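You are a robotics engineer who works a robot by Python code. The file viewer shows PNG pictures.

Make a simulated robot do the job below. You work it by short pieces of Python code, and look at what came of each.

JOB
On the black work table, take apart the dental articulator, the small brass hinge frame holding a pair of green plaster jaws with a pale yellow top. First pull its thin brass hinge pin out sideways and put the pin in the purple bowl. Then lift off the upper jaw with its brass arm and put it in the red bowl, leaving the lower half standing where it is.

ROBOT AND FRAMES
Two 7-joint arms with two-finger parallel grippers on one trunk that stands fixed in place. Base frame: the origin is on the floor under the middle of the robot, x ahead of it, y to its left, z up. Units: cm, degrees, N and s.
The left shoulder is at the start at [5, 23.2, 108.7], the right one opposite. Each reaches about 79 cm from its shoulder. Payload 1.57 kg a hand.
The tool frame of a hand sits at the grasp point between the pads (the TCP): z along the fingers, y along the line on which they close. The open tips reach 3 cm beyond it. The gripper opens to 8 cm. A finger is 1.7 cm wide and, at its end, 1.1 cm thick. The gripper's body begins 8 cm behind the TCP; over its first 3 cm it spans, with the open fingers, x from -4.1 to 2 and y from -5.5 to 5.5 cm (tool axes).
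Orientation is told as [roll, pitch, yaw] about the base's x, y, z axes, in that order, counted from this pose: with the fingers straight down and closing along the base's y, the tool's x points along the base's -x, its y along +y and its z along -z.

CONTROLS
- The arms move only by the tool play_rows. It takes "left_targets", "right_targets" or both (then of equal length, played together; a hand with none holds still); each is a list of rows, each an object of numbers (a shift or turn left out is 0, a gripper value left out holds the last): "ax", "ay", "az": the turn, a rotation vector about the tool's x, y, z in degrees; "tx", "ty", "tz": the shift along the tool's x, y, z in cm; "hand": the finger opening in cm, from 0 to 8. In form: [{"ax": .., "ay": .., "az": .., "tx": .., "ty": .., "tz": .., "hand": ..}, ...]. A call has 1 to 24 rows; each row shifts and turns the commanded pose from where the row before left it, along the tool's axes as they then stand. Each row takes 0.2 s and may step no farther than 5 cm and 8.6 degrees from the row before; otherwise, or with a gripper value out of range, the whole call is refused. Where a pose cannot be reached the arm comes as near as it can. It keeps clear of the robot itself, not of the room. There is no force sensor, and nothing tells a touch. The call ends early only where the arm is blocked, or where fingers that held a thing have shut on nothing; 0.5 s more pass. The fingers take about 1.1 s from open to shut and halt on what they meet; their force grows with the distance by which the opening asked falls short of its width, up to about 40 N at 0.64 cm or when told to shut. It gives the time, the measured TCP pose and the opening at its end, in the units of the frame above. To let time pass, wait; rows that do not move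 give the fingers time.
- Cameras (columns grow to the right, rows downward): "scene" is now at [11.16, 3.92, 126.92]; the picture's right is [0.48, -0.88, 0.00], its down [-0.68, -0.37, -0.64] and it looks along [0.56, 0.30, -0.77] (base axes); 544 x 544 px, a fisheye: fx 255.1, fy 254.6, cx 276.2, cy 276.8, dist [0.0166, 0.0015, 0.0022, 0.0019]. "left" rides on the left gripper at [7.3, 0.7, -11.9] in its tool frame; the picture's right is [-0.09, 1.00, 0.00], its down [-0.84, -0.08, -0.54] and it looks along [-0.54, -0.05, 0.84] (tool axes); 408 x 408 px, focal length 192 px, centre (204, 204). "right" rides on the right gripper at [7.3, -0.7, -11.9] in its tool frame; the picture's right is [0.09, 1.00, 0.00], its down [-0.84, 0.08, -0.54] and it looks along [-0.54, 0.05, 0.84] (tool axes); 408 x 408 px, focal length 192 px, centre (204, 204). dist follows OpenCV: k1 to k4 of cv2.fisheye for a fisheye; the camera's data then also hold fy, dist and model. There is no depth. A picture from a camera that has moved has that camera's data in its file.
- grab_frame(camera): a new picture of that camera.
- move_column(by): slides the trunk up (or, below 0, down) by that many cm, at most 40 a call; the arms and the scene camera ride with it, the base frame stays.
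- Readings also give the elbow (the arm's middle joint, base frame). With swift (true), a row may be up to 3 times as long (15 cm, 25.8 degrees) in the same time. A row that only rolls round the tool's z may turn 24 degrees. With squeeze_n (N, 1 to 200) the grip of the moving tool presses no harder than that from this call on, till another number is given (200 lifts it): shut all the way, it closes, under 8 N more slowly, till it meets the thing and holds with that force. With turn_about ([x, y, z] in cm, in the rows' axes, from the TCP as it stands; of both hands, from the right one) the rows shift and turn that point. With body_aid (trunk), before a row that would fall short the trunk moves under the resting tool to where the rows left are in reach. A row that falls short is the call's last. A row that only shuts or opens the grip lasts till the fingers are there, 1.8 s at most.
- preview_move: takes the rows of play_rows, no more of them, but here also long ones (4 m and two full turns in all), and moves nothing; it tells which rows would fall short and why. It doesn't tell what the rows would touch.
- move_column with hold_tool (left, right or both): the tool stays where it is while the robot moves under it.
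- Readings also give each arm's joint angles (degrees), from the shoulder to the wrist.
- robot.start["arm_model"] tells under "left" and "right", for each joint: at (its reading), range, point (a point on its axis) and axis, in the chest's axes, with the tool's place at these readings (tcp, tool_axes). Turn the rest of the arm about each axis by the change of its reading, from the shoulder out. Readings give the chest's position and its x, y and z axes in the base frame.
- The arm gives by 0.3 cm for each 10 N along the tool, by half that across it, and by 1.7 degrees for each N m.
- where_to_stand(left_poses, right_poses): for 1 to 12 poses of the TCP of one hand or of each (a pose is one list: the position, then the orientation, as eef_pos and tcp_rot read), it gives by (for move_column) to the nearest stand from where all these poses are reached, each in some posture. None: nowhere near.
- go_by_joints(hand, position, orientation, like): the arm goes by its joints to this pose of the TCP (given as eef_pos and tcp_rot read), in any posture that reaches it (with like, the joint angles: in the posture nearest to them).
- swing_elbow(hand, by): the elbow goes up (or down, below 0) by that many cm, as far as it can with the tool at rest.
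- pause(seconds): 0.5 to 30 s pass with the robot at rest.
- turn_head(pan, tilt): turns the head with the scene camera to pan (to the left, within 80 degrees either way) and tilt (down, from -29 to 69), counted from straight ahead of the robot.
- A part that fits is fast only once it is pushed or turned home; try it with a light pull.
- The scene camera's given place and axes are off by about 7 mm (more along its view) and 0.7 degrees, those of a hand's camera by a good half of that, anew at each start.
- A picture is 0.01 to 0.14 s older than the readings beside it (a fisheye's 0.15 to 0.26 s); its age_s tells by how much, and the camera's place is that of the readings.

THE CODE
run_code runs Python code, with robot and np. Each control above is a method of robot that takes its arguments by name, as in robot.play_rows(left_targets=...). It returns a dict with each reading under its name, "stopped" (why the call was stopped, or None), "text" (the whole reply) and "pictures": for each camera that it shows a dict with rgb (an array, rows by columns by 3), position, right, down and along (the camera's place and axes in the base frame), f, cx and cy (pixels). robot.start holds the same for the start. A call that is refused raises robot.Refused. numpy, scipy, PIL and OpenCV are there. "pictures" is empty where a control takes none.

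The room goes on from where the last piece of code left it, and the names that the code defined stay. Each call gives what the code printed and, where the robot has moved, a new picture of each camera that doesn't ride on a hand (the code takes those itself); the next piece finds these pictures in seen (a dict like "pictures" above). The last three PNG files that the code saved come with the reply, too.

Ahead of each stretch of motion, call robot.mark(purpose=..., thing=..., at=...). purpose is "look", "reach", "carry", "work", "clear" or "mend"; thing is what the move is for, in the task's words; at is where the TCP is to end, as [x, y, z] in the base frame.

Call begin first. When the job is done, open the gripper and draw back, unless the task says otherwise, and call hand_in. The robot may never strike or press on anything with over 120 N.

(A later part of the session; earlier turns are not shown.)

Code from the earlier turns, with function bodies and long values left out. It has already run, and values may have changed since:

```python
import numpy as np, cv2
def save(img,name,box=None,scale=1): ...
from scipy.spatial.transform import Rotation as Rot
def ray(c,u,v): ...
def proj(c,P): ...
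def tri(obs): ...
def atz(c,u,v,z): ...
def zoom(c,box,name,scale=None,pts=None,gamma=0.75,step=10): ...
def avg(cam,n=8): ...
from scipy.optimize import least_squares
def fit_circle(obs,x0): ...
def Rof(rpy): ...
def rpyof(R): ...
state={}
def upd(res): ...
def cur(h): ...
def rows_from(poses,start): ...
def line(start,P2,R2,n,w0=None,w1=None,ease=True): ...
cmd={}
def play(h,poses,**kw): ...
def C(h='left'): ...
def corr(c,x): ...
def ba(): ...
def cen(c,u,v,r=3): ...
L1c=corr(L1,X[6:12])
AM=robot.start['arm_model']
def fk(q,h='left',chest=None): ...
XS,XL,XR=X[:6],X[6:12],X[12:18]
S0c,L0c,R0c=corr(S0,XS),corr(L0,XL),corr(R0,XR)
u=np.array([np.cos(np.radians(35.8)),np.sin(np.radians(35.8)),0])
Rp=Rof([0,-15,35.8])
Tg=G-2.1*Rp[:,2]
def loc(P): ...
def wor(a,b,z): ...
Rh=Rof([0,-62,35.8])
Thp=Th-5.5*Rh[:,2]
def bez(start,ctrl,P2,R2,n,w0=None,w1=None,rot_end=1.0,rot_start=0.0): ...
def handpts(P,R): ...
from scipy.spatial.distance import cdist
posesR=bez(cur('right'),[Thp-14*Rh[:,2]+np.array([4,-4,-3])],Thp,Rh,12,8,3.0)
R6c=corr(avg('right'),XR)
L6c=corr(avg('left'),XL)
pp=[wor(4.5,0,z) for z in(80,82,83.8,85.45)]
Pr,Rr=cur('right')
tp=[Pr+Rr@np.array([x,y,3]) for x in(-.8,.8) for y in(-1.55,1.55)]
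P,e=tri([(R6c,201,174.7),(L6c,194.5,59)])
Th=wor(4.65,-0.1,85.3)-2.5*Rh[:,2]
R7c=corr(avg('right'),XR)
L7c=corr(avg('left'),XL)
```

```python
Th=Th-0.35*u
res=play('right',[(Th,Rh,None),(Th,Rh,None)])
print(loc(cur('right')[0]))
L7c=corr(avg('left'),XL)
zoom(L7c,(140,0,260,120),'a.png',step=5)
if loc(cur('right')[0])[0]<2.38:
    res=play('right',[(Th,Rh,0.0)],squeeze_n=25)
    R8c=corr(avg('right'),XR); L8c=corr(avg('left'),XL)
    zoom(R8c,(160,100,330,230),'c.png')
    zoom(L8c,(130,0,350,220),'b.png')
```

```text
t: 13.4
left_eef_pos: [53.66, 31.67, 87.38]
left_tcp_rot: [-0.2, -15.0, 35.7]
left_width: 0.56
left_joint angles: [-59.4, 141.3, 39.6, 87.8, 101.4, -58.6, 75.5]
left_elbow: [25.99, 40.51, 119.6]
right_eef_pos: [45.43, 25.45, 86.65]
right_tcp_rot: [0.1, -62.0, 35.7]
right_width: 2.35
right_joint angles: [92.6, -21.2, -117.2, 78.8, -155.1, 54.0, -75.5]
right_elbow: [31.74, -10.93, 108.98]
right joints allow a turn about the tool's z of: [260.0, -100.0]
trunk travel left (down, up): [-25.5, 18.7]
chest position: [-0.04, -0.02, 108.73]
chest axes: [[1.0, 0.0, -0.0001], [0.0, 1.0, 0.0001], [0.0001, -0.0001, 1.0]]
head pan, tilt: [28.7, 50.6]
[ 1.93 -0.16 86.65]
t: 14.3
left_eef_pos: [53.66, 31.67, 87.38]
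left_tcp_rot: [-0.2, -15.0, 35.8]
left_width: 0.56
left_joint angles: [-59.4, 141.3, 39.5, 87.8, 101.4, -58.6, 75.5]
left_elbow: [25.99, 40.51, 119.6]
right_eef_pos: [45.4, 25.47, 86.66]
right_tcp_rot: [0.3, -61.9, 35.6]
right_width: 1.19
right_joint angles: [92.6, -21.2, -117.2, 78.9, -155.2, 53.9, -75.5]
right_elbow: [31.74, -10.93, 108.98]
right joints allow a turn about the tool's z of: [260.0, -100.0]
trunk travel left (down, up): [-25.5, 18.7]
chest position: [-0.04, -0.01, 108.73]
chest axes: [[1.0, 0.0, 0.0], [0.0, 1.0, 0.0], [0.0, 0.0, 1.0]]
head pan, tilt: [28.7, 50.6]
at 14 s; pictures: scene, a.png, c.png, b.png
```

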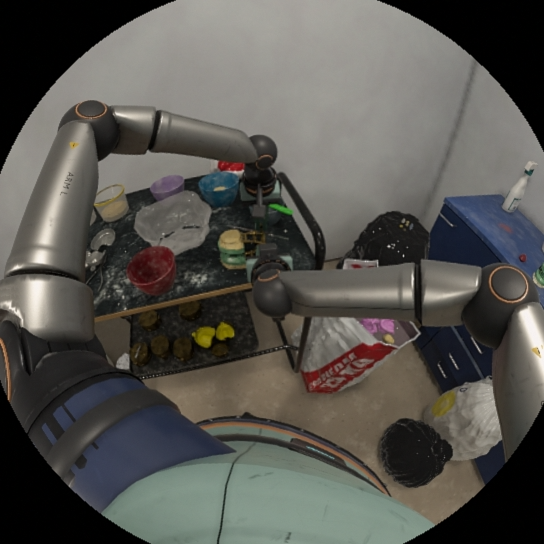

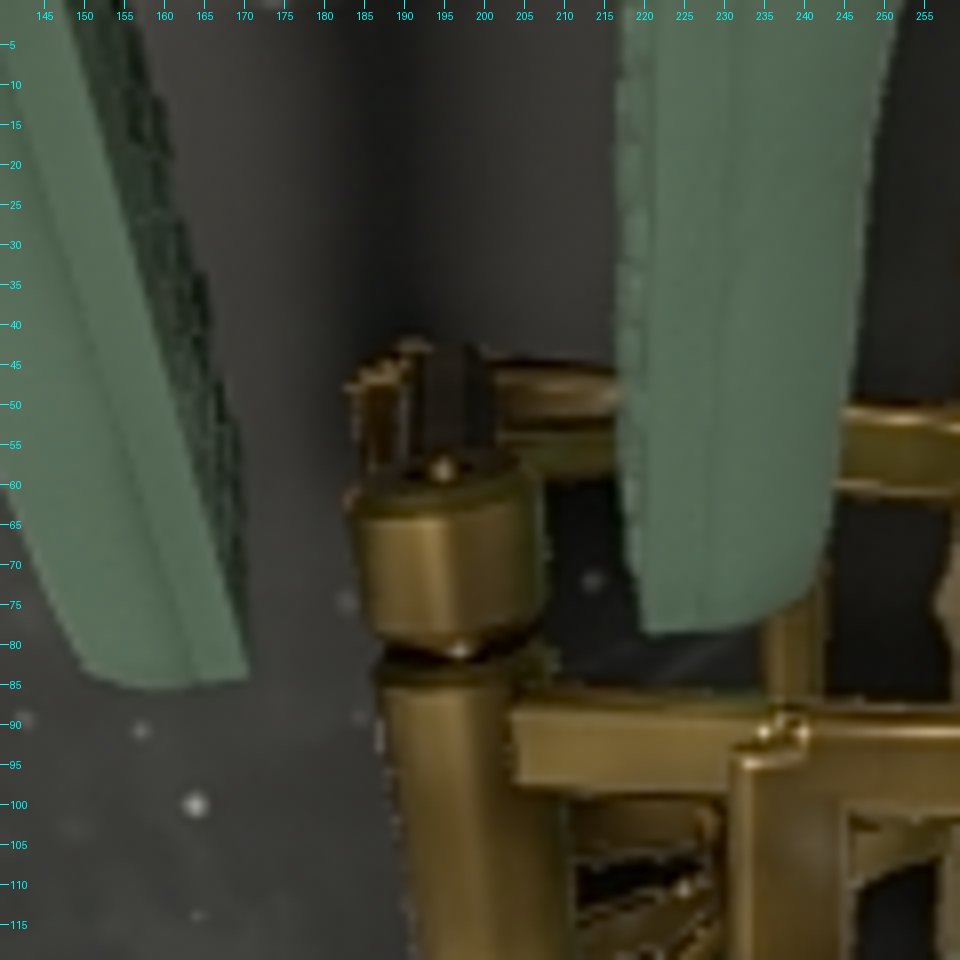

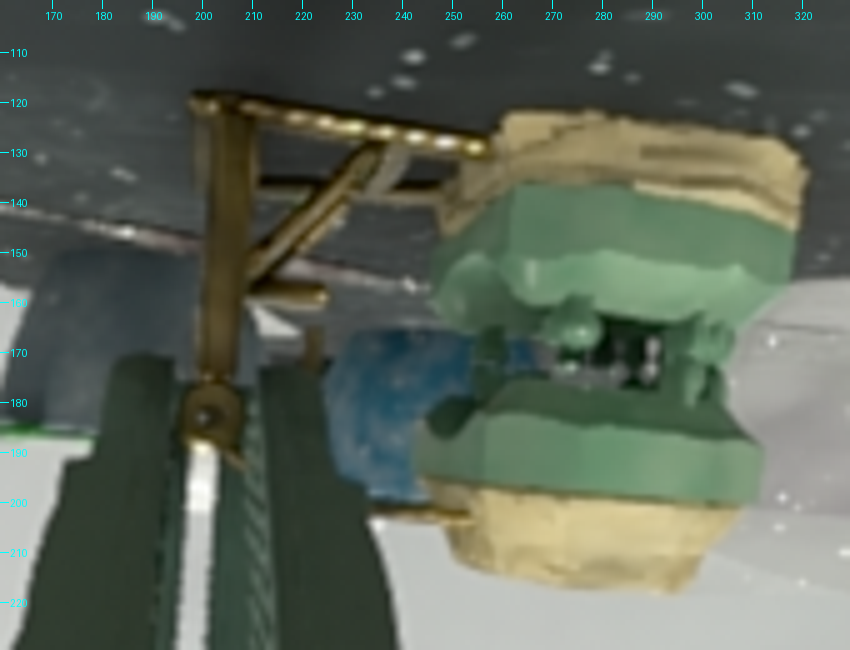

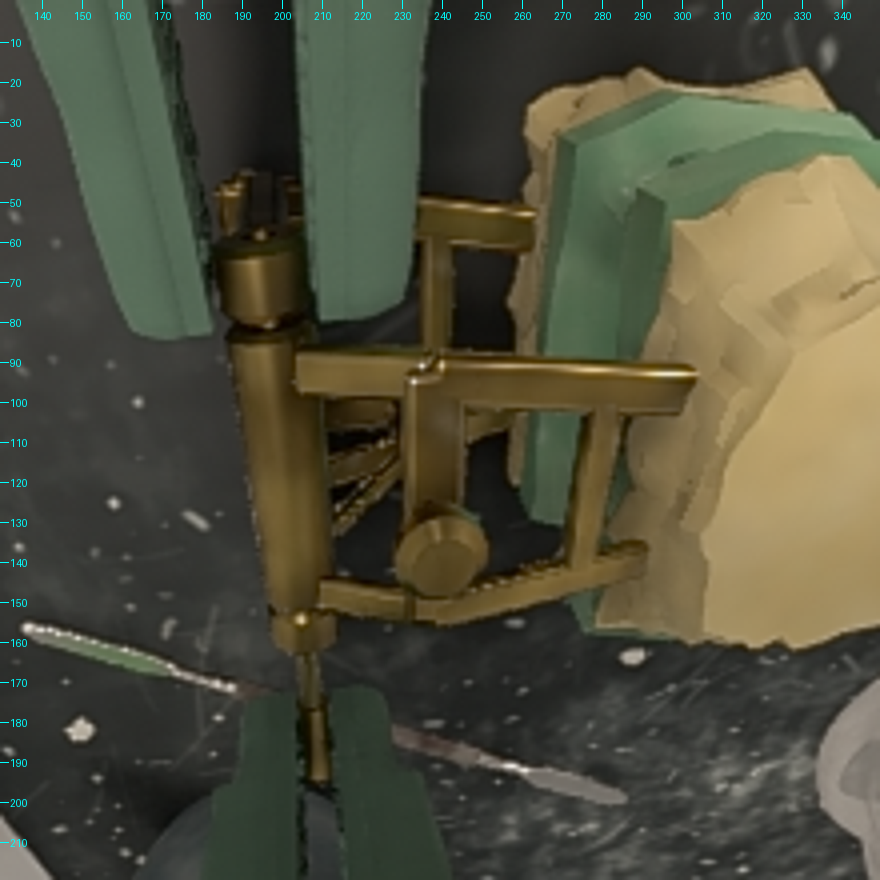

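```python
Th0=Th.copy()
robot.mark(purpose='mend',thing='lower half of the articulator',at=(Th0-3.45*u).round(2).tolist())
res=play('right',line(C('right'),Th0-1.5*u,Rh,5))
R9c=corr(avg('right'),XR); L9c=corr(avg('left'),XL)
print(loc(cur('right')[0]),loc(cur('left')[0]))
zoom(R9c,(160,100,330,230),'c.png')
zoom(L9c,(130,0,350,220),'b.png')
```

```text
t: 15.6
left_eef_pos: [53.67, 31.65, 87.36]
left_tcp_rot: [-0.3, -15.0, 35.8]
left_width: 0.56
left_joint angles: [-59.4, 141.3, 39.5, 87.9, 101.3, -58.5, 75.6]
left_elbow: [25.99, 40.51, 119.6]
right_eef_pos: [44.51, 24.77, 86.49]
right_tcp_rot: [0.4, -62.1, 35.6]
right_width: 1.19
right_joint angles: [93.1, -19.8, -117.1, 83.2, -156.5, 56.4, -73.8]
right_elbow: [32.01, -11.59, 109.6]
right joints allow a turn about the tool's z of: [260.0, -100.0]
trunk travel left (down, up): [-25.5, 18.7]
chest position: [-0.03, -0.0, 108.73]
chest axes: [[1.0, 0.0, -0.0001], [0.0, 1.0, -0.0001], [0.0001, 0.0001, 1.0]]
head pan, tilt: [28.7, 50.6]
[ 0.79 -0.17 86.49] [1.224e+01 5.000e-02 8.736e+01]
at 16 s; pictures: scene, c.png, b.png
```

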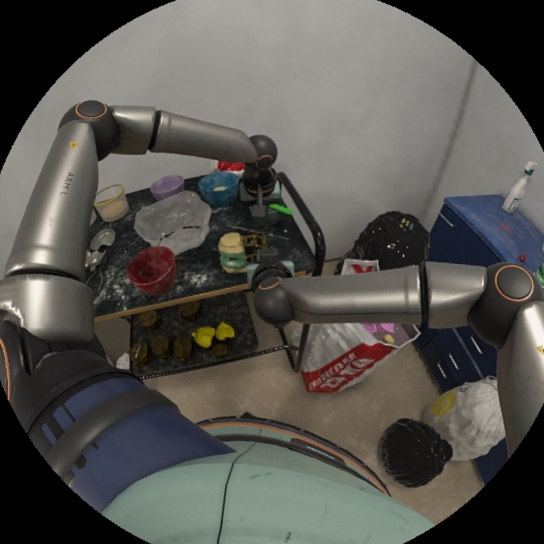

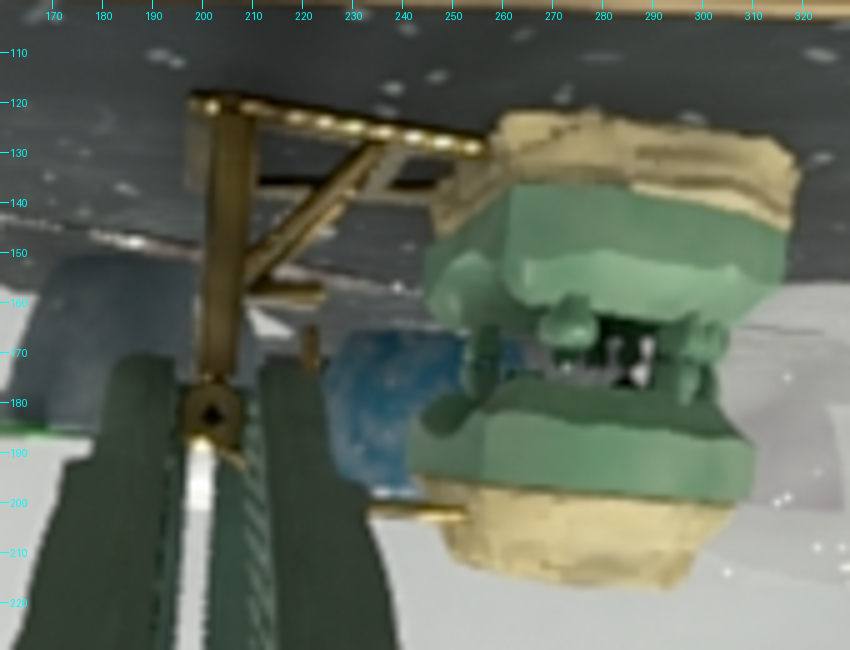

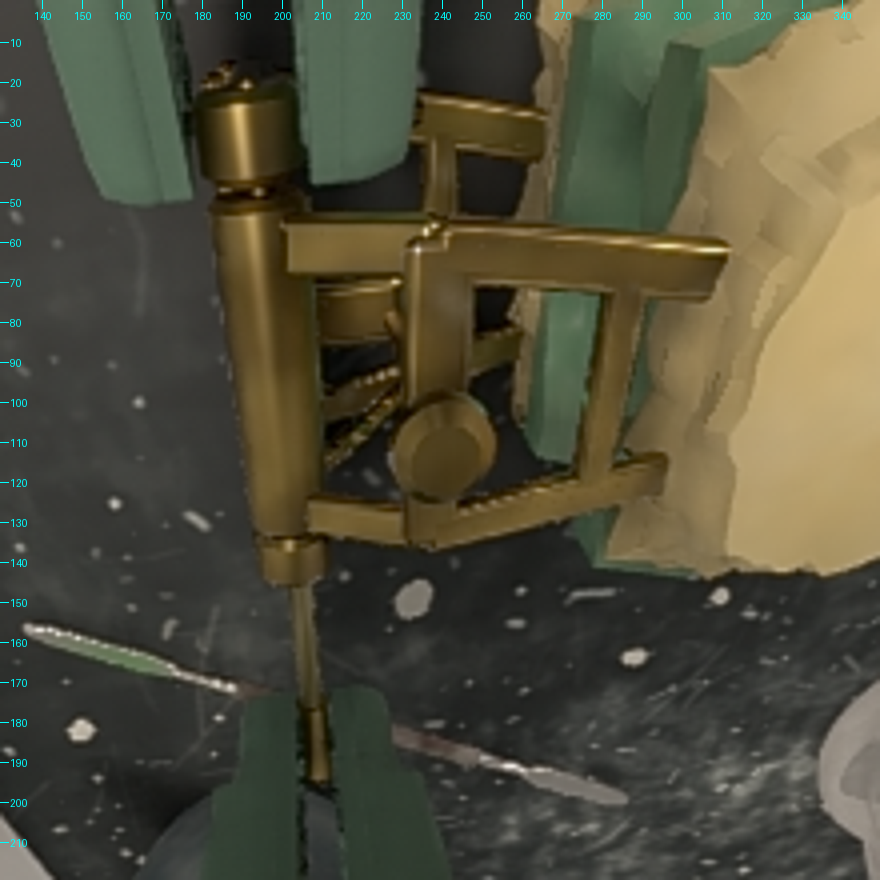

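```python
res=play('right',line(C('right'),Th0-3.55*u,Rh,5))
L10c=corr(avg('left',3),XL)
zoom(L10c,(130,0,350,220),'a.png')
if res['right_width']>1.0 and res['left_width']>0.4:
    robot.mark(purpose='work',thing='brass hinge pin',at=(Tg+7.3*u).round(2).tolist())
    res=play('left',line(C('left'),Tg+7.3*u,Rp,6))
R11c=corr(avg('right'),XR); L11c=corr(avg('left'),XL)
print(loc(cur('right')[0]),loc(cur('left')[0]))
zoom(R11c,(160,100,330,230),'c.png')
zoom(L11c,(130,0,350,220),'b.png')
```

```text
t: 16.9
left_eef_pos: [53.66, 31.68, 87.37]
left_tcp_rot: [-0.2, -15.1, 35.7]
left_width: 0.56
left_joint angles: [-59.3, 141.3, 39.5, 87.9, 101.3, -58.6, 75.6]
left_elbow: [25.99, 40.51, 119.6]
right_eef_pos: [42.7, 23.55, 86.55]
right_tcp_rot: [0.3, -62.2, 35.5]
right_width: 1.19
right_joint angles: [93.7, -18.5, -117.0, 88.7, -157.5, 60.3, -71.8]
right_elbow: [32.2, -12.31, 109.6]
right joints allow a turn about the tool's z of: [260.0, -110.0]
trunk travel left (down, up): [-25.5, 18.7]
chest position: [-0.03, -0.01, 108.73]
chest axes: [[1.0, 0.0, -0.0001], [0.0, 1.0, 0.0], [0.0001, 0.0, 1.0]]
head pan, tilt: [28.7, 50.6]
t: 18.4
left_eef_pos: [55.89, 33.1, 87.41]
left_tcp_rot: [0.0, -15.0, 35.6]
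left_width: 0.56
left_joint angles: [-62.3, 142.3, 40.9, 80.2, 103.8, -59.2, 69.4]
left_elbow: [27.04, 40.06, 118.86]
right_eef_pos: [42.69, 23.54, 86.55]
right_tcp_rot: [0.4, -62.2, 35.6]
right_width: 1.19
right_joint angles: [93.7, -18.5, -117.0, 88.7, -157.5, 60.3, -71.8]
right_elbow: [32.2, -12.31, 109.6]
left joints allow a turn about the tool's z of: [240.0, -100.0]
trunk travel left (down, up): [-25.5, 18.7]
chest position: [-0.03, -0.01, 108.73]
chest axes: [[1.0, 0.0, -0.0001], [0.0, 1.0, 0.0], [0.0001, 0.0, 1.0]]
head pan, tilt: [28.7, 50.6]
[-1.41 -0.11 86.55] [ 1.489e+01 -7.000e-02  8.741e+01]
at 18 s; pictures: scene, a.png, c.png, b.png
```

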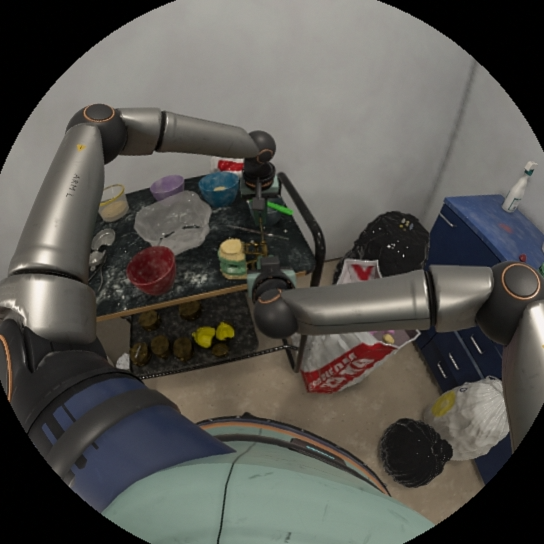

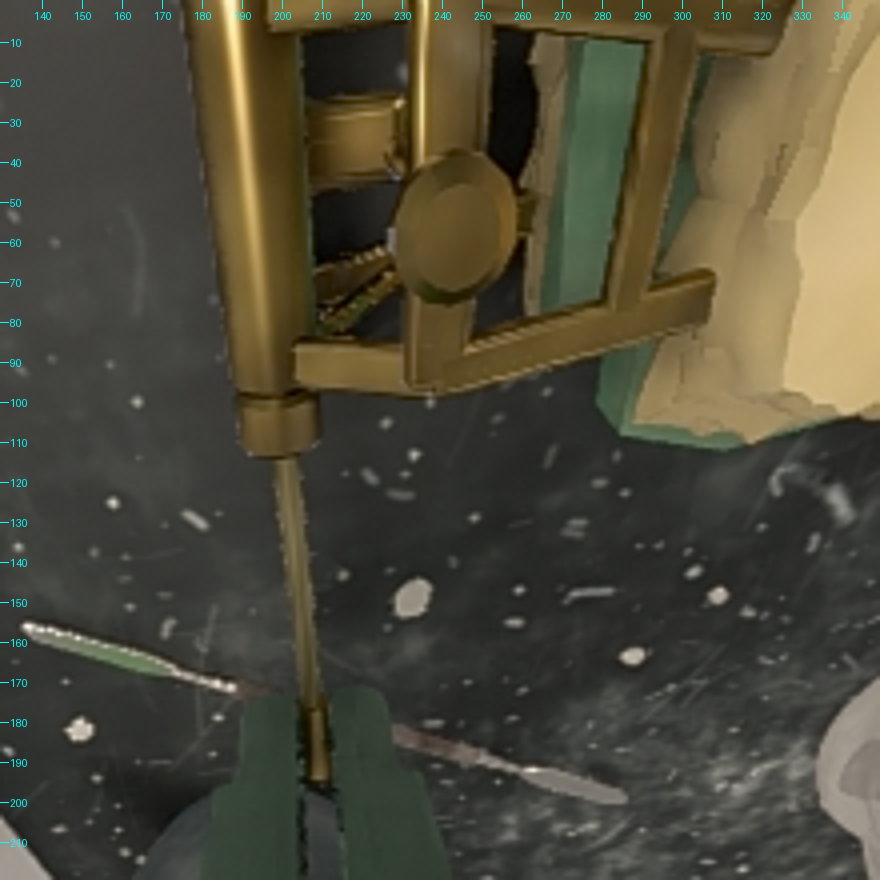

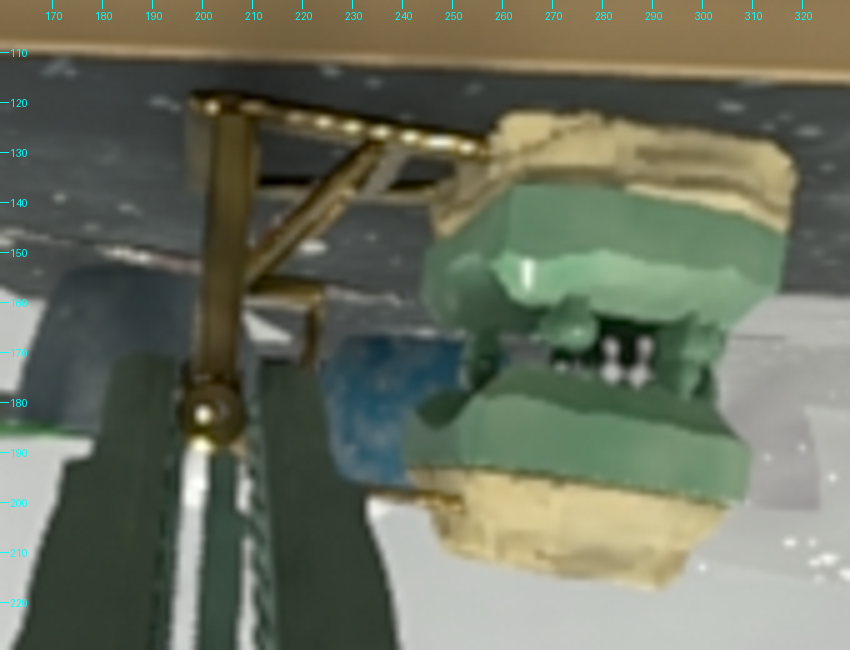

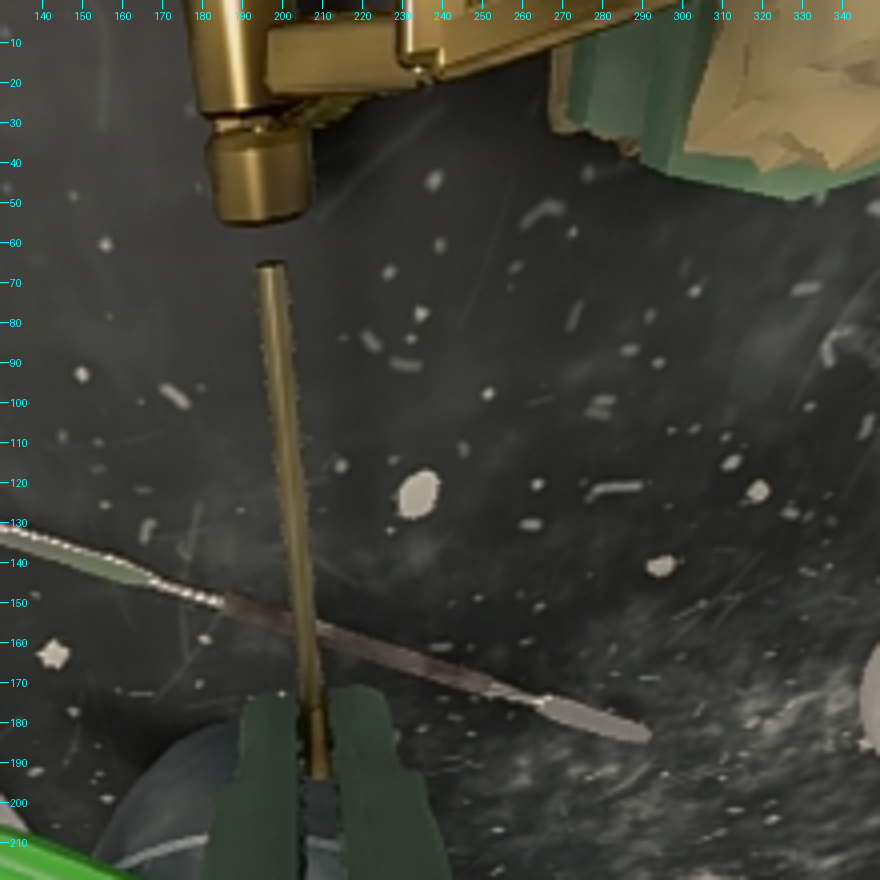

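```python
pb,e=fit_circle([(S0c,[(149.5,187.5),(156,180),(166,175.3),(177,174.5),(183.3,179.5),(178,185.5),(167,190.7),(156,192.2)]),(L0c,[(329,217),(335,204),(348,194),(364,191.3),(378,195.5),(381.3,203),(376,215),(362,227),(346,231),(333,227)]),(L1c,[(327,273),(345,265.5),(362,262),(376,261.3),(384,266),(375,274),(355,281)])],[57,70,87,5.8]); print(pb,e)
rb,e=fit_circle([(S0c,[(126.5,270),(134,256),(146,248),(160,245.3),(170,250),(174,260),(168,272),(156,281),(142,284),(131,279)]),(L0c,[(264,43.5),(285,52),(295,77),(288,103),(272,120),(254,125.5),(234,116),(224.5,92),(229,68),(243,50)])],[32,48,86,6]); print(rb,e)
from matplotlib.path import Path
sil=[(S0c,[(133,226),(136,212),(142,206),(158,200),(172,194),(186,189),(195,191),(202,200),(211,208),(208,222),(209,230),(201,244),(176,254),(160,262),(150,244),(140,236)]),
(L0c,[(237,178),(245,160),(255,145),(266,122),(280,113),(292,111),(326,116),(344,136),(346,150),(330,172),(320,190),(305,204),(285,212),(262,205),(248,198)]),
(L1c,[(298,193),(310,178),(318,163),(350,153),(385,138),(408,132),(520,110),(520,250),(408,250),(375,257),(340,265),(328,261),(318,245),(303,232)])]
g=np.stack(np.meshgrid(np.arange(25,70,.5),np.arange(35,80,.5),np.arange(80,100,.5),indexing='ij'),-1).reshape(-1,3)
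def projN(c,P):
    d=P-c['position']; x,y,z=d@c['right'],d@c['down'],d@c['along']
    if c.get('model')=='fisheye':
        rr=np.hypot(x,y); th=np.arctan2(rr,z); k=c['dist']; td=th*(1+k[0]*th**2+k[1]*th**4+k[2]*th**6+k[3]*th**8)
        return np.c_[c['cx']+c['f']*td*x/rr,c['cy']+c['fy']*td*y/rr]
    return np.c_[c['cx']+c['f']*x/z,c['cy']+c['f']*y/z]
m=np.ones(len(g),bool)
for c,pl in sil: m&=Path(pl).contains_points(projN(c,g))
bag=g[m]; print(bag.min(0),bag.max(0))
for z in range(84,97,2):
    b=bag[bag[:,2]==z]
    if len(b): print(z,b.min(0),b.max(0))
zoom(R6c,(270,120,408,258),'a.png',pts=[[48,58,z] for z in(80,85,90,95)])
zoom(L11c,(0,0,408,408),'b.png',step=40)
```

```text
[58.05 71.54 87.11  5.92] [ 0.14  0.17  0.45  0.13  0.11 -0.18 -0.21 -0.09 -0.05  0.3   0.54  0.1
  0.05  0.01 -0.22  0.04 -0.06 -0.19 -0.04 -0.15 -0.07  0.07 -0.22 -0.49
 -0.12]
[29.48 46.63 87.1   5.96] [ 0.17  0.1   0.03  0.01 -0.23  0.    0.07  0.12  0.03 -0.2  -0.11 -0.12
 -0.03 -0.02  0.05  0.1  -0.06 -0.06  0.05  0.09]
Traceback (most recent call last):
  File "code26", line 4, in <module>
    from matplotlib.path import Path
ModuleNotFoundError: No module named 'matplotlib'
at 18 s; pictures: none, as the robot has not moved
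```

```python
sil=[(S0c,[(133,226),(136,212),(142,206),(158,200),(172,194),(186,189),(195,191),(202,200),(211,208),(208,222),(209,230),(201,244),(176,254),(160,262),(150,244),(140,236)]),
(L0c,[(237,178),(245,160),(255,145),(266,122),(280,113),(292,111),(326,116),(344,136),(346,150),(330,172),(320,190),(305,204),(285,212),(262,205),(248,198)]),
(L1c,[(298,193),(310,178),(318,163),(350,153),(385,138),(408,132),(520,110),(520,250),(408,250),(375,257),(340,265),(328,261),(318,245),(303,232)])]
g=np.stack(np.meshgrid(np.arange(25,70,.5),np.arange(35,80,.5),np.arange(80,100,.5),indexing='ij'),-1).reshape(-1,3)
def projN(c,P):
    d=P-c['position']; x,y,z=d@c['right'],d@c['down'],d@c['along']
    if c.get('model')=='fisheye':
        rr=np.hypot(x,y); th=np.arctan2(rr,z); k=c['dist']; td=th*(1+k[0]*th**2+k[1]*th**4+k[2]*th**6+k[3]*th**8)
        return np.c_[c['cx']+c['f']*td*x/rr,c['cy']+c['fy']*td*y/rr]
    return np.c_[c['cx']+c['f']*x/z,c['cy']+c['f']*y/z]
def inpoly(pl,uv):
    M=np.zeros((700,700),np.uint8); cv2.fillPoly(M,[np.array(pl,np.int32)],1); ij=np.clip(np.round(uv).astype(int),0,699); return M[ij[:,1],ij[:,0]]>0
m=np.ones(len(g),bool)
for c,pl in sil: m&=inpoly(pl,projN(c,g))
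bag=g[m]; print(bag.min(0),bag.max(0))
for z in range(84,97,2):
    b=bag[bag[:,2]==z]
    if len(b): print(z,b.min(0),b.max(0))
zoom(R6c,(270,120,408,258),'a.png',pts=[[48,58,z] for z in(80,85,90,95)])
circ=lambda q:[[q[0]+q[3]*np.cos(t),q[1]+q[3]*np.sin(t),q[2]] for t in np.linspace(0,6.28,24)]
zoom(L1c,(300,220,400,300),'b.png',pts=circ(pb))
zoom(L0c,(310,170,400,250),'c.png',pts=circ(pb))
```

```text
[33.5 41.5 80. ] [59.  69.5 98. ]
84 [34.5 44.  84. ] [56.5 67.  84. ]
86 [34. 43. 86.] [56.  65.5 86. ]
88 [34. 43. 88.] [55. 64. 88.]
90 [34.  42.5 90. ] [54.  62.5 90. ]
92 [35.5 42.5 92. ] [52.  60.5 92. ]
94 [36.5 42.  94. ] [48.5 57.5 94. ]
96 [38. 42. 96.] [43.5 51.5 96. ]
at 18 s; pictures: a.png, b.png, c.png
```

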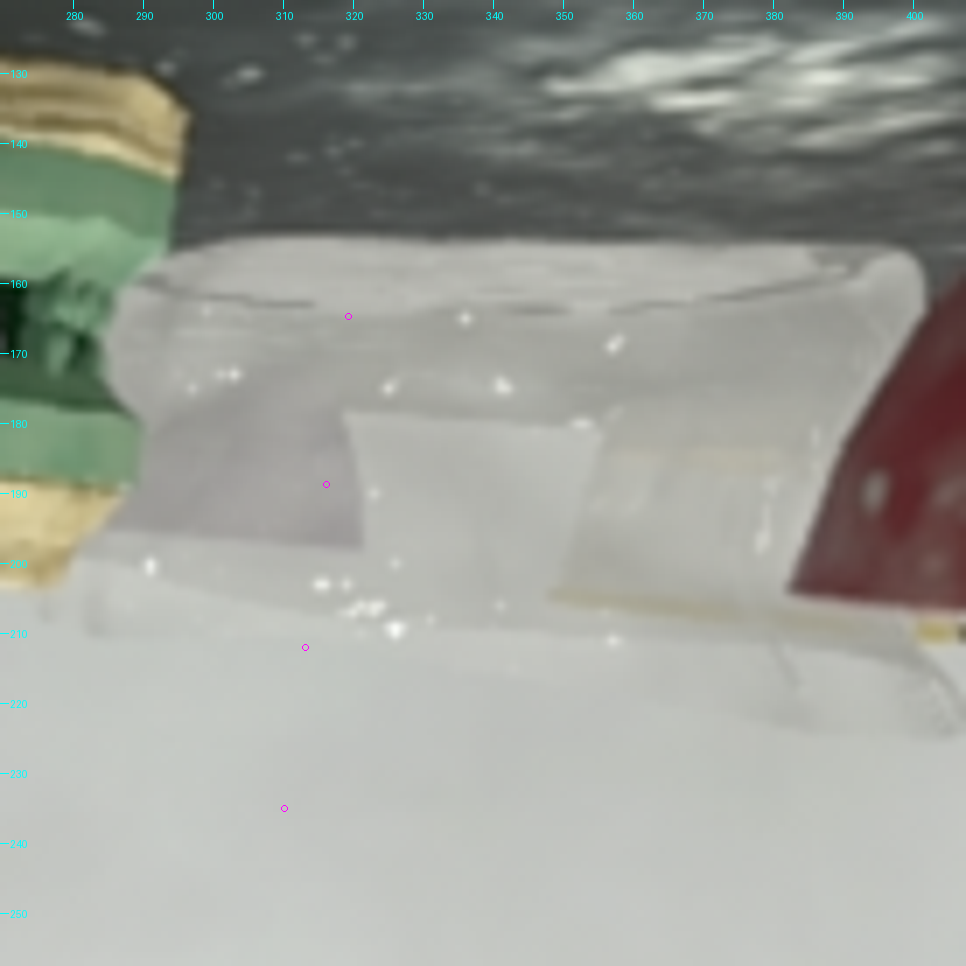

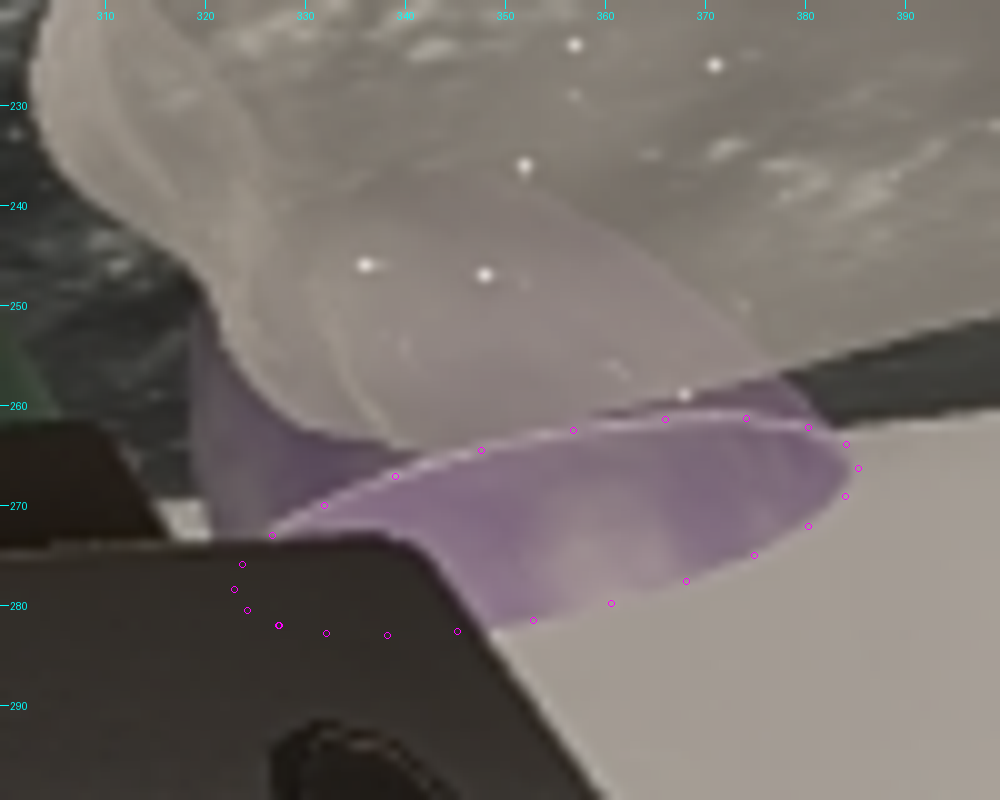

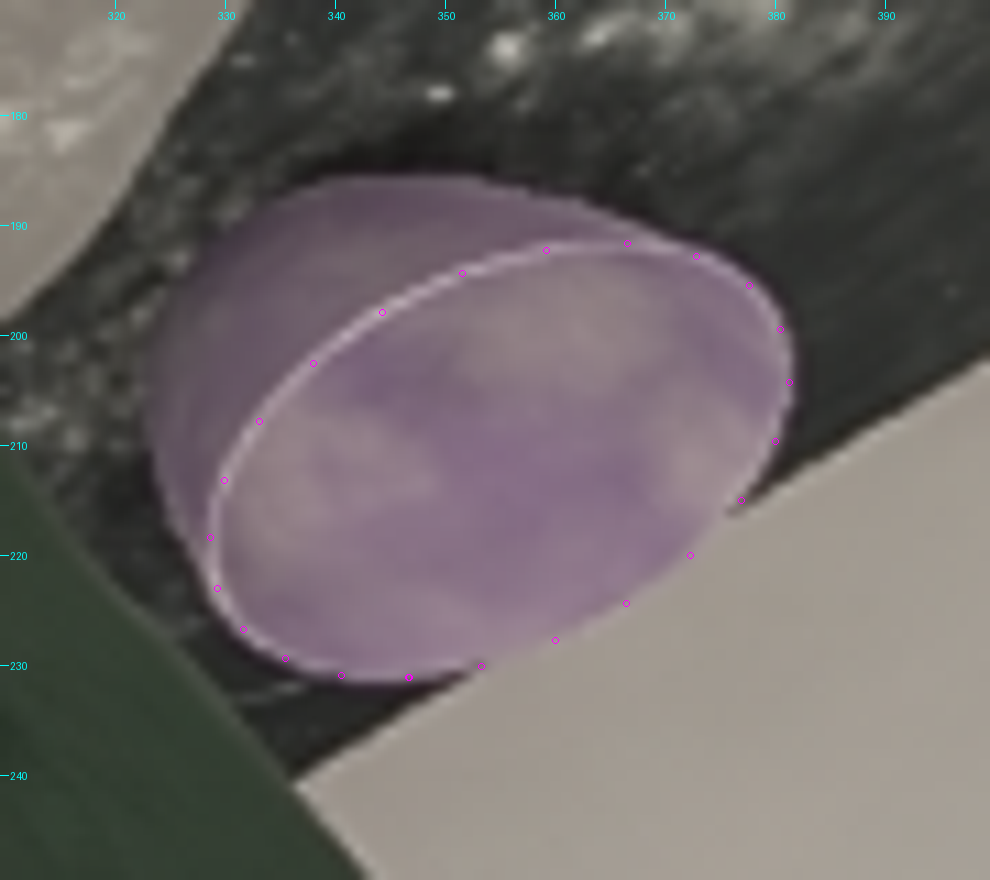

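```python
from scipy.spatial import cKDTree
uv=projN(R6c,bag); lim=np.interp(uv[:,0],[270,300,340,385,410],[211,212,217,225,227]); bag2=bag[(uv[:,1]<lim)&(bag[:,2]<=92)]
bb,e=fit_circle([(S0c,[(198,183),(205,175),(218,171),(232,172),(238.5,179),(232,186),(218,190),(205,189.5)]),(L0c,[(259,238),(263,229),(272,224),(262,252),(275,257)]),(R0c,[(367.5,246),(375,234),(390,225),(405,221),(375,255),(390,257)])],[64,53,88,6]); print('blue',bb,np.abs(e).max())
print('cups',atz(S0c,108,195,89),atz(S0c,76,206,89), 'far edge',atz(L0c,376,216,80),atz(L0c,400,201,80))
def bowlpts(q):
    out=[]
    for z in np.linspace(80.5,q[2],14):
        s=(z-80)/(q[2]-80); rr=q[3]*(0.52+0.48*(1-(1-s)**1.8))
        out+=[[q[0]+rr*np.cos(t),q[1]+rr*np.sin(t),z] for t in np.linspace(0,6.283,72)]
    out+=[[q[0]+x,q[1]+y,80.6] for x in np.arange(-3,3.1,.5) for y in np.arange(-3,3.1,.5) if x*x+y*y<10]
    return np.array(out)
cup=atz(S0c,108,195,89)
TB=cKDTree(bowlpts(pb)); TO=cKDTree(np.vstack([bag2,bowlpts(bb),bowlpts([cup[0],cup[1],90,6])]))
def fing(w): return np.array([[x,s*(w/2+t*(1.1+(3-z)*0.11)),z] for x in(-.85,.85) for s in(-1,1) for t in(0,1) for z in np.arange(-8,3.1,1)])
body=np.array([[x,y,z] for x in(-4.1,-1,2) for y in np.linspace(-5.5,5.5,7) for z in(-8,-11)]+[[4.8*np.cos(t),4.8*np.sin(t),z] for t in np.linspace(0,6.28,12) for z in(-14,-17,-20,-23)]+[[7.3+x,0.7+y,-12.9+z] for x in(-2,0,2.5) for y in(-2.2,0,2.2) for z in(-2,0,2)])
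pin_t=np.array([np.array([0,0,2.15])+s*np.array([np.cos(np.radians(15)),0,-np.sin(np.radians(15))]) for s in np.linspace(-.9,8.2,10)])
F=fing(1.6); sh=np.array([5,23.2,108.7])
def Rx(x): return Rof([0,-x[3],x[4]])@Rot.from_euler('z',x[5],degrees=True).as_matrix()
def ev(x,v=False):
    P=x[:3];R=Rx(x); pn=P+pin_t@R.T; f=P+F@R.T; b=P+body@R.T
    d1=TB.query(np.vstack([f,b]))[0].min(); d2=TO.query(np.vstack([f,b]))[0].min(); d3=TB.query(pn)[0].min(); wr=np.linalg.norm(P-21*R[:,2]-sh)
    rad=np.linalg.norm(pn[:,:2]-pb[:2],axis=1).max()
    if v: print(x.round(1),'bowl',round(d1,1),'others',round(d2,1),'pin',round(d3,1),'reach',round(wr,1),'ends',pn[0].round(1),pn[-1].round(1))
    return pn[:,2].mean()*0.5+pn[:,2].min()*0.5+10*(max(0,1.3-d1)+max(0,1.6-d2)+max(0,0.9-d3)+max(0,wr-56.3)+max(0,rad-4.6))+0.004*abs(x[5])+0.01*abs(x[4]-42)
from scipy.optimize import differential_evolution
sols=[]
for lo,hi in[(-110,-20),(-20,20),(20,110)]:
    s=differential_evolution(ev,[(51,64),(65,77),(83,95),(25,75),(10,75),(lo,hi)],seed=1,maxiter=80,popsize=14,tol=1e-5,polish=False); ev(s.x,True); sols.append(s.x)
```

```text
blue [65.55 54.68 87.49  6.55] 0.54
cups [42.72 86.09 89.  ] [33.1  95.55 89.  ] far edge [65.52 84.64 80.  ] [60.72 89.26 80.  ]
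[ 55.2  73.3  89.   45.2  44.7 -98.3] bowl 1.3 others 4.6 pin 1.7 reach 56.3 ends [55.7 75.  87.2] [61.3 68.3 89.8]
[58.7 70.3 88.5 64.4 14.4 19.2] bowl 1.3 others 1.7 pin 0.9 reach 56.3 ends [61.2 70.6 88.2] [54.9 72.  81.7]
[58.8 70.6 88.2 67.9 16.1 22.5] bowl 1.3 others 1.6 pin 0.9 reach 56.2 ends [61.3 71.  88.1] [55.4 72.8 81.5]
at 18 s; pictures: none, as the robot has not moved
```

```python
xb=sols[1]; Pb=xb[:3].copy(); Rb=Rx(xb); Pbp=Pb+np.array([-0.5,-0.5,9.0])
print(rpyof(Rb))
st=C('left')
posesL=bez(st,[st[0]+[0,0,17],np.array([56,55,104])],Pbp,Rb,16,rot_start=0.12,rot_end=0.95)
dn=line((Pbp,Rb),Pb,Rb,6)
for q in posesL+dn:
    P,R=q[0],q[1]; pn=P+pin_t@R.T; hb=np.vstack([P+F@R.T,P+body@R.T])
    print(P.round(1),TO.query(hb)[0].min().round(1),TO.query(pn)[0].min().round(1),TB.query(hb)[0].min().round(1),TB.query(pn)[0].min().round(1),loc(pn[-1]).round(1))
print(robot.preview_move(left_targets=rows_from(posesL+dn,st))['text'])
```

```text
[ 34.40350018 -58.37135304 -24.36591227]
[55.9 33.2 89.1] 10.7 12.8 29.1 31.6 [ 7.4 -0.  87.1]
[55.9 33.6 91.3] 10.6 12.5 29.7 31.3 [ 7.6  0.3 89.2]
[55.9 34.4 93.7] 10.3 12.3 29.0 30.7 [ 8.2  1.2 91.2]
[56.  35.9 96.1] 9.7 11.8 27.9 29.7 [ 9.2  2.7 93.2]
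[56.  38.1 98.3] 9.3 10.6 26.4 28.2 [10.8  4.9 94.8]
[56.1 41.  99.9] 9.3 9.0 24.3 26.2 [12.9  7.6 96. ]
[ 56.2  44.3 101. ] 9.5 7.6 22.1 23.9 [15.3 10.5 96.6]
[ 56.3  47.8 101.5] 9.5 6.8 19.4 21.4 [17.9 13.6 96.7]
[ 56.5  51.3 101.7] 9.3 6.4 16.8 18.7 [20.6 16.7 96.4]
[ 56.7  54.8 101.5] 9.5 5.6 14.5 15.4 [23.3 19.7 95.8]
[ 56.9  58.1 101. ] 10.0 5.0 12.7 12.1 [26.  22.5 95. ]
[ 57.2  61.1 100.4] 8.7 5.2 11.4 9.0 [28.6 25.  94.1]
[57.4 63.9 99.6] 6.6 6.8 10.2 6.6 [31.  27.3 93.2]
[57.7 66.3 98.9] 5.6 8.2 9.1 5.1 [33.2 29.2 92.2]
[58.  68.3 98.1] 6.1 9.5 8.5 4.6 [35.  30.8 91.4]
[58.2 69.8 97.5] 6.8 10.4 8.1 4.3 [36.2 32.  90.7]
[58.2 69.9 96.4] 6.1 9.8 7.1 3.4 [36.2 32.  89.6]
[58.3 69.9 94.8] 5.2 8.9 5.6 2.6 [36.4 32.  88. ]
[58.4 70.  93. ] 4.3 7.9 4.0 2.4 [36.5 32.  86.2]
[58.5 70.2 91.1] 3.2 7.0 2.7 2.0 [36.7 32.  84.4]
[58.6 70.2 89.6] 2.4 6.2 1.9 1.4 [36.8 32.  82.8]
[58.7 70.3 88.5] 1.7 5.9 1.3 0.9 [36.9 32.1 81.7]
left hand would fall short: row 18, 19, 20, 21, 22 (row 18: joint 1, 5 at its end (1 is at the shoulder); short by 1.5 cm and 0.0 degrees; another posture of the arm reaches the last pose; with body_aid the robot looks for a place from which the rows are in reach)
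at 18 s; pictures: scene
```

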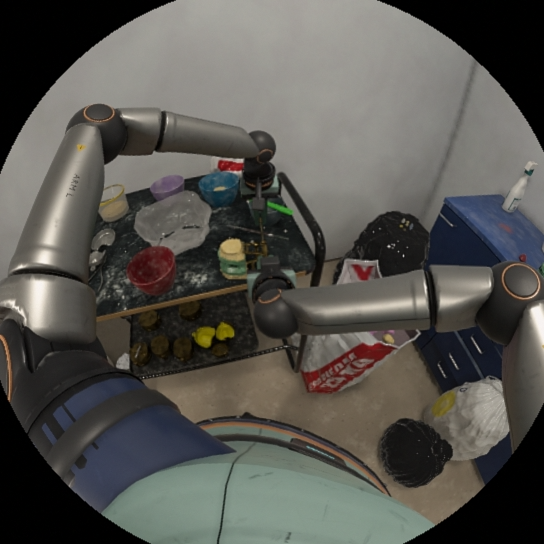

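```python
lo_,hi_=np.array(AM['left']['range']).T
def ik(P,R,q0,dz=0,h='left',marg=3):
    ch=np.array(state['chest position'])+[0,0,dz]
    def res(q):
        p,r,_=fk(q,h,ch); return np.r_[p-P,Rot.from_matrix(r@R.T).as_rotvec(degrees=True)*0.3,(q-q0)*0.002]
    s=least_squares(res,np.clip(q0,lo_+marg+.01,hi_-marg-.01),bounds=(lo_+marg,hi_-marg)); return s.x,np.linalg.norm(s.fun[:6])
for dz in(0,-6,-12,-18):
    q=np.array(state['left_joint angles']); es=[]
    for ps in (posesL+dn)[1::2]:
        q,e=ik(ps[0],ps[1],q,dz); es.append(round(e,1))
    print(dz,q.round(0),max(es),fk(q,'left',np.array(state['chest position'])+[0,0,dz])[2][[3,5]].round(0).tolist())
```

```text
0 [-63. 114.  22.  58. 161.  -2. -59.] 3.8 [[17.0, 50.0, 113.0], [40.0, 62.0, 100.0]]
-6 [-63. 112.  31.  51. 161. -12. -65.] 1.5 [[16.0, 50.0, 107.0], [40.0, 64.0, 99.0]]
-12 [-63. 112.  41.  44. 152. -22. -62.] 0.0 [[17.0, 50.0, 101.0], [40.0, 66.0, 98.0]]
-18 [-63. 112.  59.  41. 126. -33. -48.] 0.0 [[17.0, 50.0, 95.0], [40.0, 66.0, 98.0]]
at 18 s; pictures: none, as the robot has not moved
```

```python
Pbp=Pb+np.array([-0.2,-0.2,16.5])
stL=C('left'); stR=C('right')
posesL=bez(stL,[stL[0]+[0,0,15],np.array([56,52,106])],Pbp,Rb,16,rot_start=0.12,rot_end=0.97)
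PRr=wor(-10,-6,101)
posesR=bez(stR,[stR[0]-9*Rh[:,2]],PRr,Rh,16)
print(robot.preview_move(left_targets=rows_from(posesL,stL),right_targets=rows_from(posesR,stR))['text'])
for a,b in zip(posesL,posesR): print(loc(b[0]),cdist(handpts(a[0],a[1]),handpts(b[0],b[1])).min().round(1), loc(a[0]+a[1]@pin_t[-1]))
```

```text
every row is in reach
[-2.07 -0.11 86.81] 10.6 [7.360e+00 1.000e-02 8.709e+01]
[-2.82 -0.15 87.28] 12.0 [ 7.58  0.32 89.19]
[-3.68 -0.23 87.88] 13.1 [ 8.22  1.29 91.22]
[-4.6  -0.39 88.63] 14.8 [ 9.29  2.8  93.26]
[-5.53 -0.62 89.52] 16.7 [10.85  4.88 95.09]
[-6.41 -0.94 90.54] 18.0 [12.84  7.41 96.55]
[-7.22 -1.35 91.66] 19.9 [15.15 10.24 97.61]
[-7.92 -1.84 92.86] 22.4 [17.69 13.22 98.32]
[-8.5  -2.39 94.09] 25.5 [20.37 16.23 98.74]
[-8.97 -2.97 95.33] 28.9 [23.11 19.19 98.93]
[-9.32 -3.57 96.53] 32.4 [25.84 22.01 98.96]
[-9.58 -4.16 97.66] 35.2 [28.49 24.63 98.87]
[-9.76 -4.72 98.7 ] 37.8 [30.98 26.99 98.72]
[-9.88 -5.22 99.62] 40.4 [33.24 29.04 98.53]
[ -9.96  -5.66 100.4 ] 42.9 [35.19 30.74 98.35]
[-10.  -6. 101.] 44.7 [36.58 32.02 98.22]
at 18 s; pictures: scene
```

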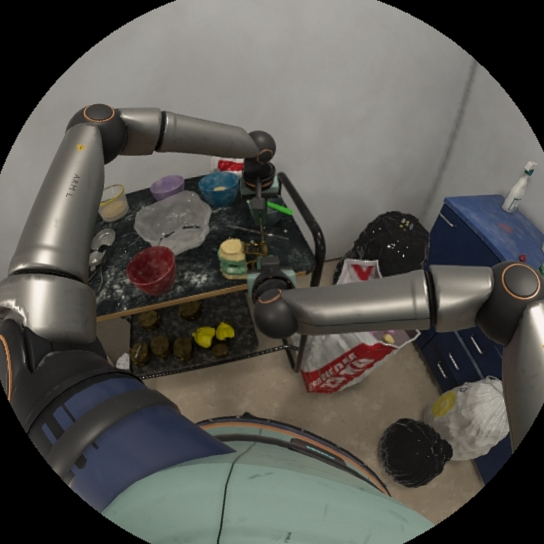

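```python
robot.mark(purpose='clear',thing='lower half of the articulator',at=PRr.round(2).tolist())
res=play('right',[(stR[0],stR[1],2.2)])
robot.mark(purpose='carry',thing='brass hinge pin',at=Pb.round(2).tolist())
res=upd(robot.play_rows(left_targets=rows_from(posesL,stL),right_targets=rows_from(posesR,stR))); print(res['text'],res['stopped'])
cmd['left']=(Pbp,Rb); cmd['right']=(PRr,Rh)
L12c=corr(avg('left'),XL); R12c=corr(avg('right'),XR); S12c=corr(avg('scene'),XS)
zoom(L12c,(0,0,408,408),'a.png',step=40,pts=circ(pb))
zoom(R12c,(190,20,340,170),'b.png')
```

```text
t: 19.0
left_eef_pos: [55.87, 33.1, 87.4]
left_tcp_rot: [0.0, -15.1, 35.6]
left_width: 0.56
left_joint angles: [-62.3, 142.3, 40.8, 80.3, 103.8, -59.2, 69.4]
left_elbow: [27.23, 40.03, 118.83]
right_eef_pos: [42.72, 23.6, 86.51]
right_tcp_rot: [0.3, -62.1, 35.5]
right_width: 2.19
right_joint angles: [93.7, -18.4, -117.0, 89.0, -157.5, 60.5, -71.7]
right_elbow: [32.2, -12.31, 109.6]
right joints allow a turn about the tool's z of: [260.0, -110.0]
trunk travel left (down, up): [-25.5, 18.7]
chest position: [-0.04, -0.01, 108.73]
chest axes: [[1.0, 0.0, 0.0], [0.0, 1.0, 0.0], [0.0, 0.0, 1.0]]
head pan, tilt: [28.7, 50.6]
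t: 22.8
left_eef_pos: [58.44, 70.03, 105.17]
left_tcp_rot: [34.8, -58.5, -24.8]
left_width: 0.56
left_joint angles: [-62.3, 109.9, 55.8, 45.1, 127.1, -29.3, -47.3]
left_elbow: [15.84, 50.51, 113.24]
right_eef_pos: [39.05, 13.58, 101.11]
right_tcp_rot: [0.3, -62.1, 35.7]
right_width: 2.19
right_joint angles: [113.7, 3.5, -101.9, 120.5, -140.7, 68.5, -77.7]
right_elbow: [32.18, -23.2, 120.3]
left joints allow a turn about the tool's z of: [120.0, -230.0]
right joints allow a turn about the tool's z of: [290.0, -140.0]
trunk travel left (down, up): [-25.5, 18.7]
chest position: [-0.04, -0.02, 108.7]
chest axes: [[1.0, 0.0, 0.0], [0.0, 1.0, 0.0002], [0.0, -0.0002, 1.0]]
head pan, tilt: [28.7, 50.6] None
at 23 s; pictures: scene, a.png, b.png
```

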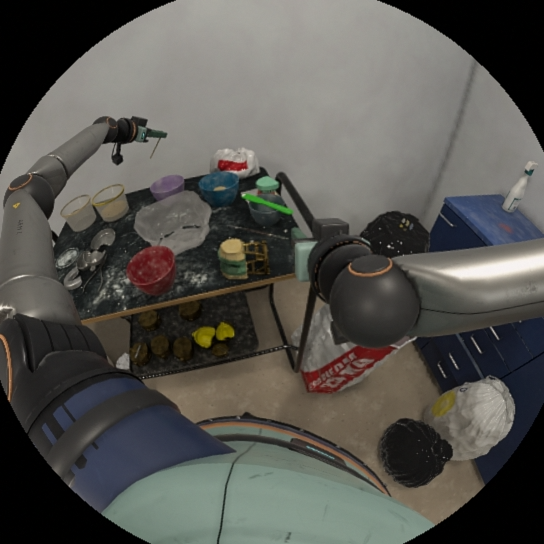

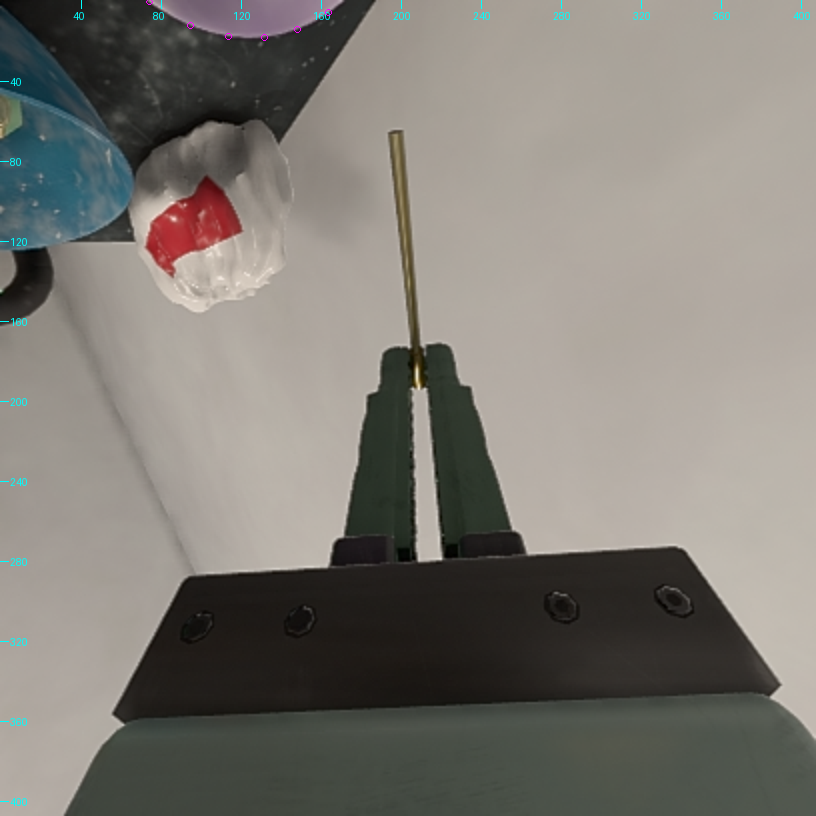

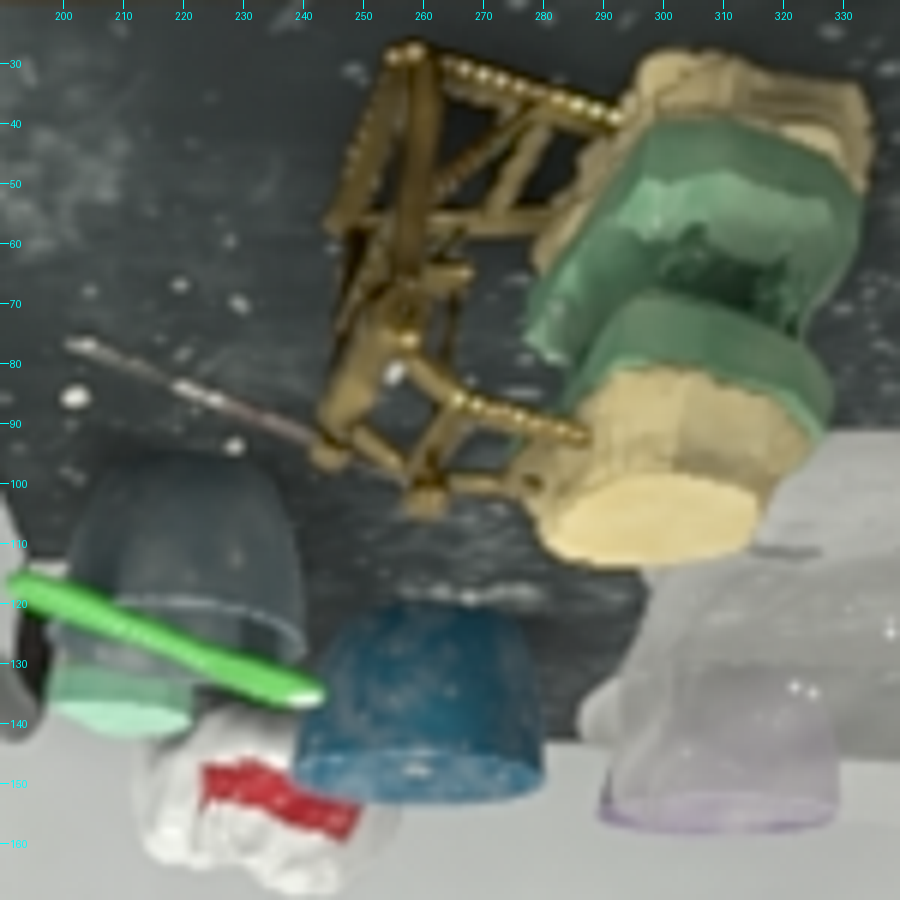

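```python
robot.mark(purpose='carry',thing='brass hinge pin',at=Pb.round(2).tolist())
res=upd(robot.move_column(by=-13)); print(res['text'],res['stopped'])
cmd['left']=(Pbp-[0,0,13],Rb); cmd['right']=(PRr-[0,0,13],Rh)
L13c=corr(avg('left'),XL); R13c=corr(avg('right'),XR); S13c=corr(avg('scene'),XS)
zoom(L13c,(0,0,408,408),'a.png',step=40,pts=circ(pb))
zoom(S13c,(80,120,230,230),'b.png',pts=circ(pb))
zoom(R13c,(230,90,408,260),'c.png')
print(robot.preview_move(left_targets=rows_from(line(C(),Pb,Rb,4),C()))['text'])
```

```text
t: 25.0
left_eef_pos: [58.51, 70.02, 92.07]
left_tcp_rot: [34.8, -58.3, -24.8]
left_width: 0.56
left_joint angles: [-60.6, 110.5, 52.0, 44.8, 130.6, -28.7, -48.8]
left_elbow: [16.01, 50.19, 100.62]
right_eef_pos: [39.17, 13.62, 88.12]
right_tcp_rot: [0.3, -62.1, 35.5]
right_width: 2.19
right_joint angles: [114.0, 3.3, -102.1, 120.4, -140.7, 68.3, -77.4]
right_elbow: [32.03, -23.22, 107.05]
trunk travel left (down, up): [-12.5, 31.7]
chest position: [0.02, -0.01, 95.76]
chest axes: [[1.0, 0.0, 0.0], [0.0, 1.0, 0.0], [0.0, 0.0, 1.0]]
head pan, tilt: [28.7, 50.6] None
every row is in reach
at 25 s; pictures: scene, a.png, b.png, c.png
```

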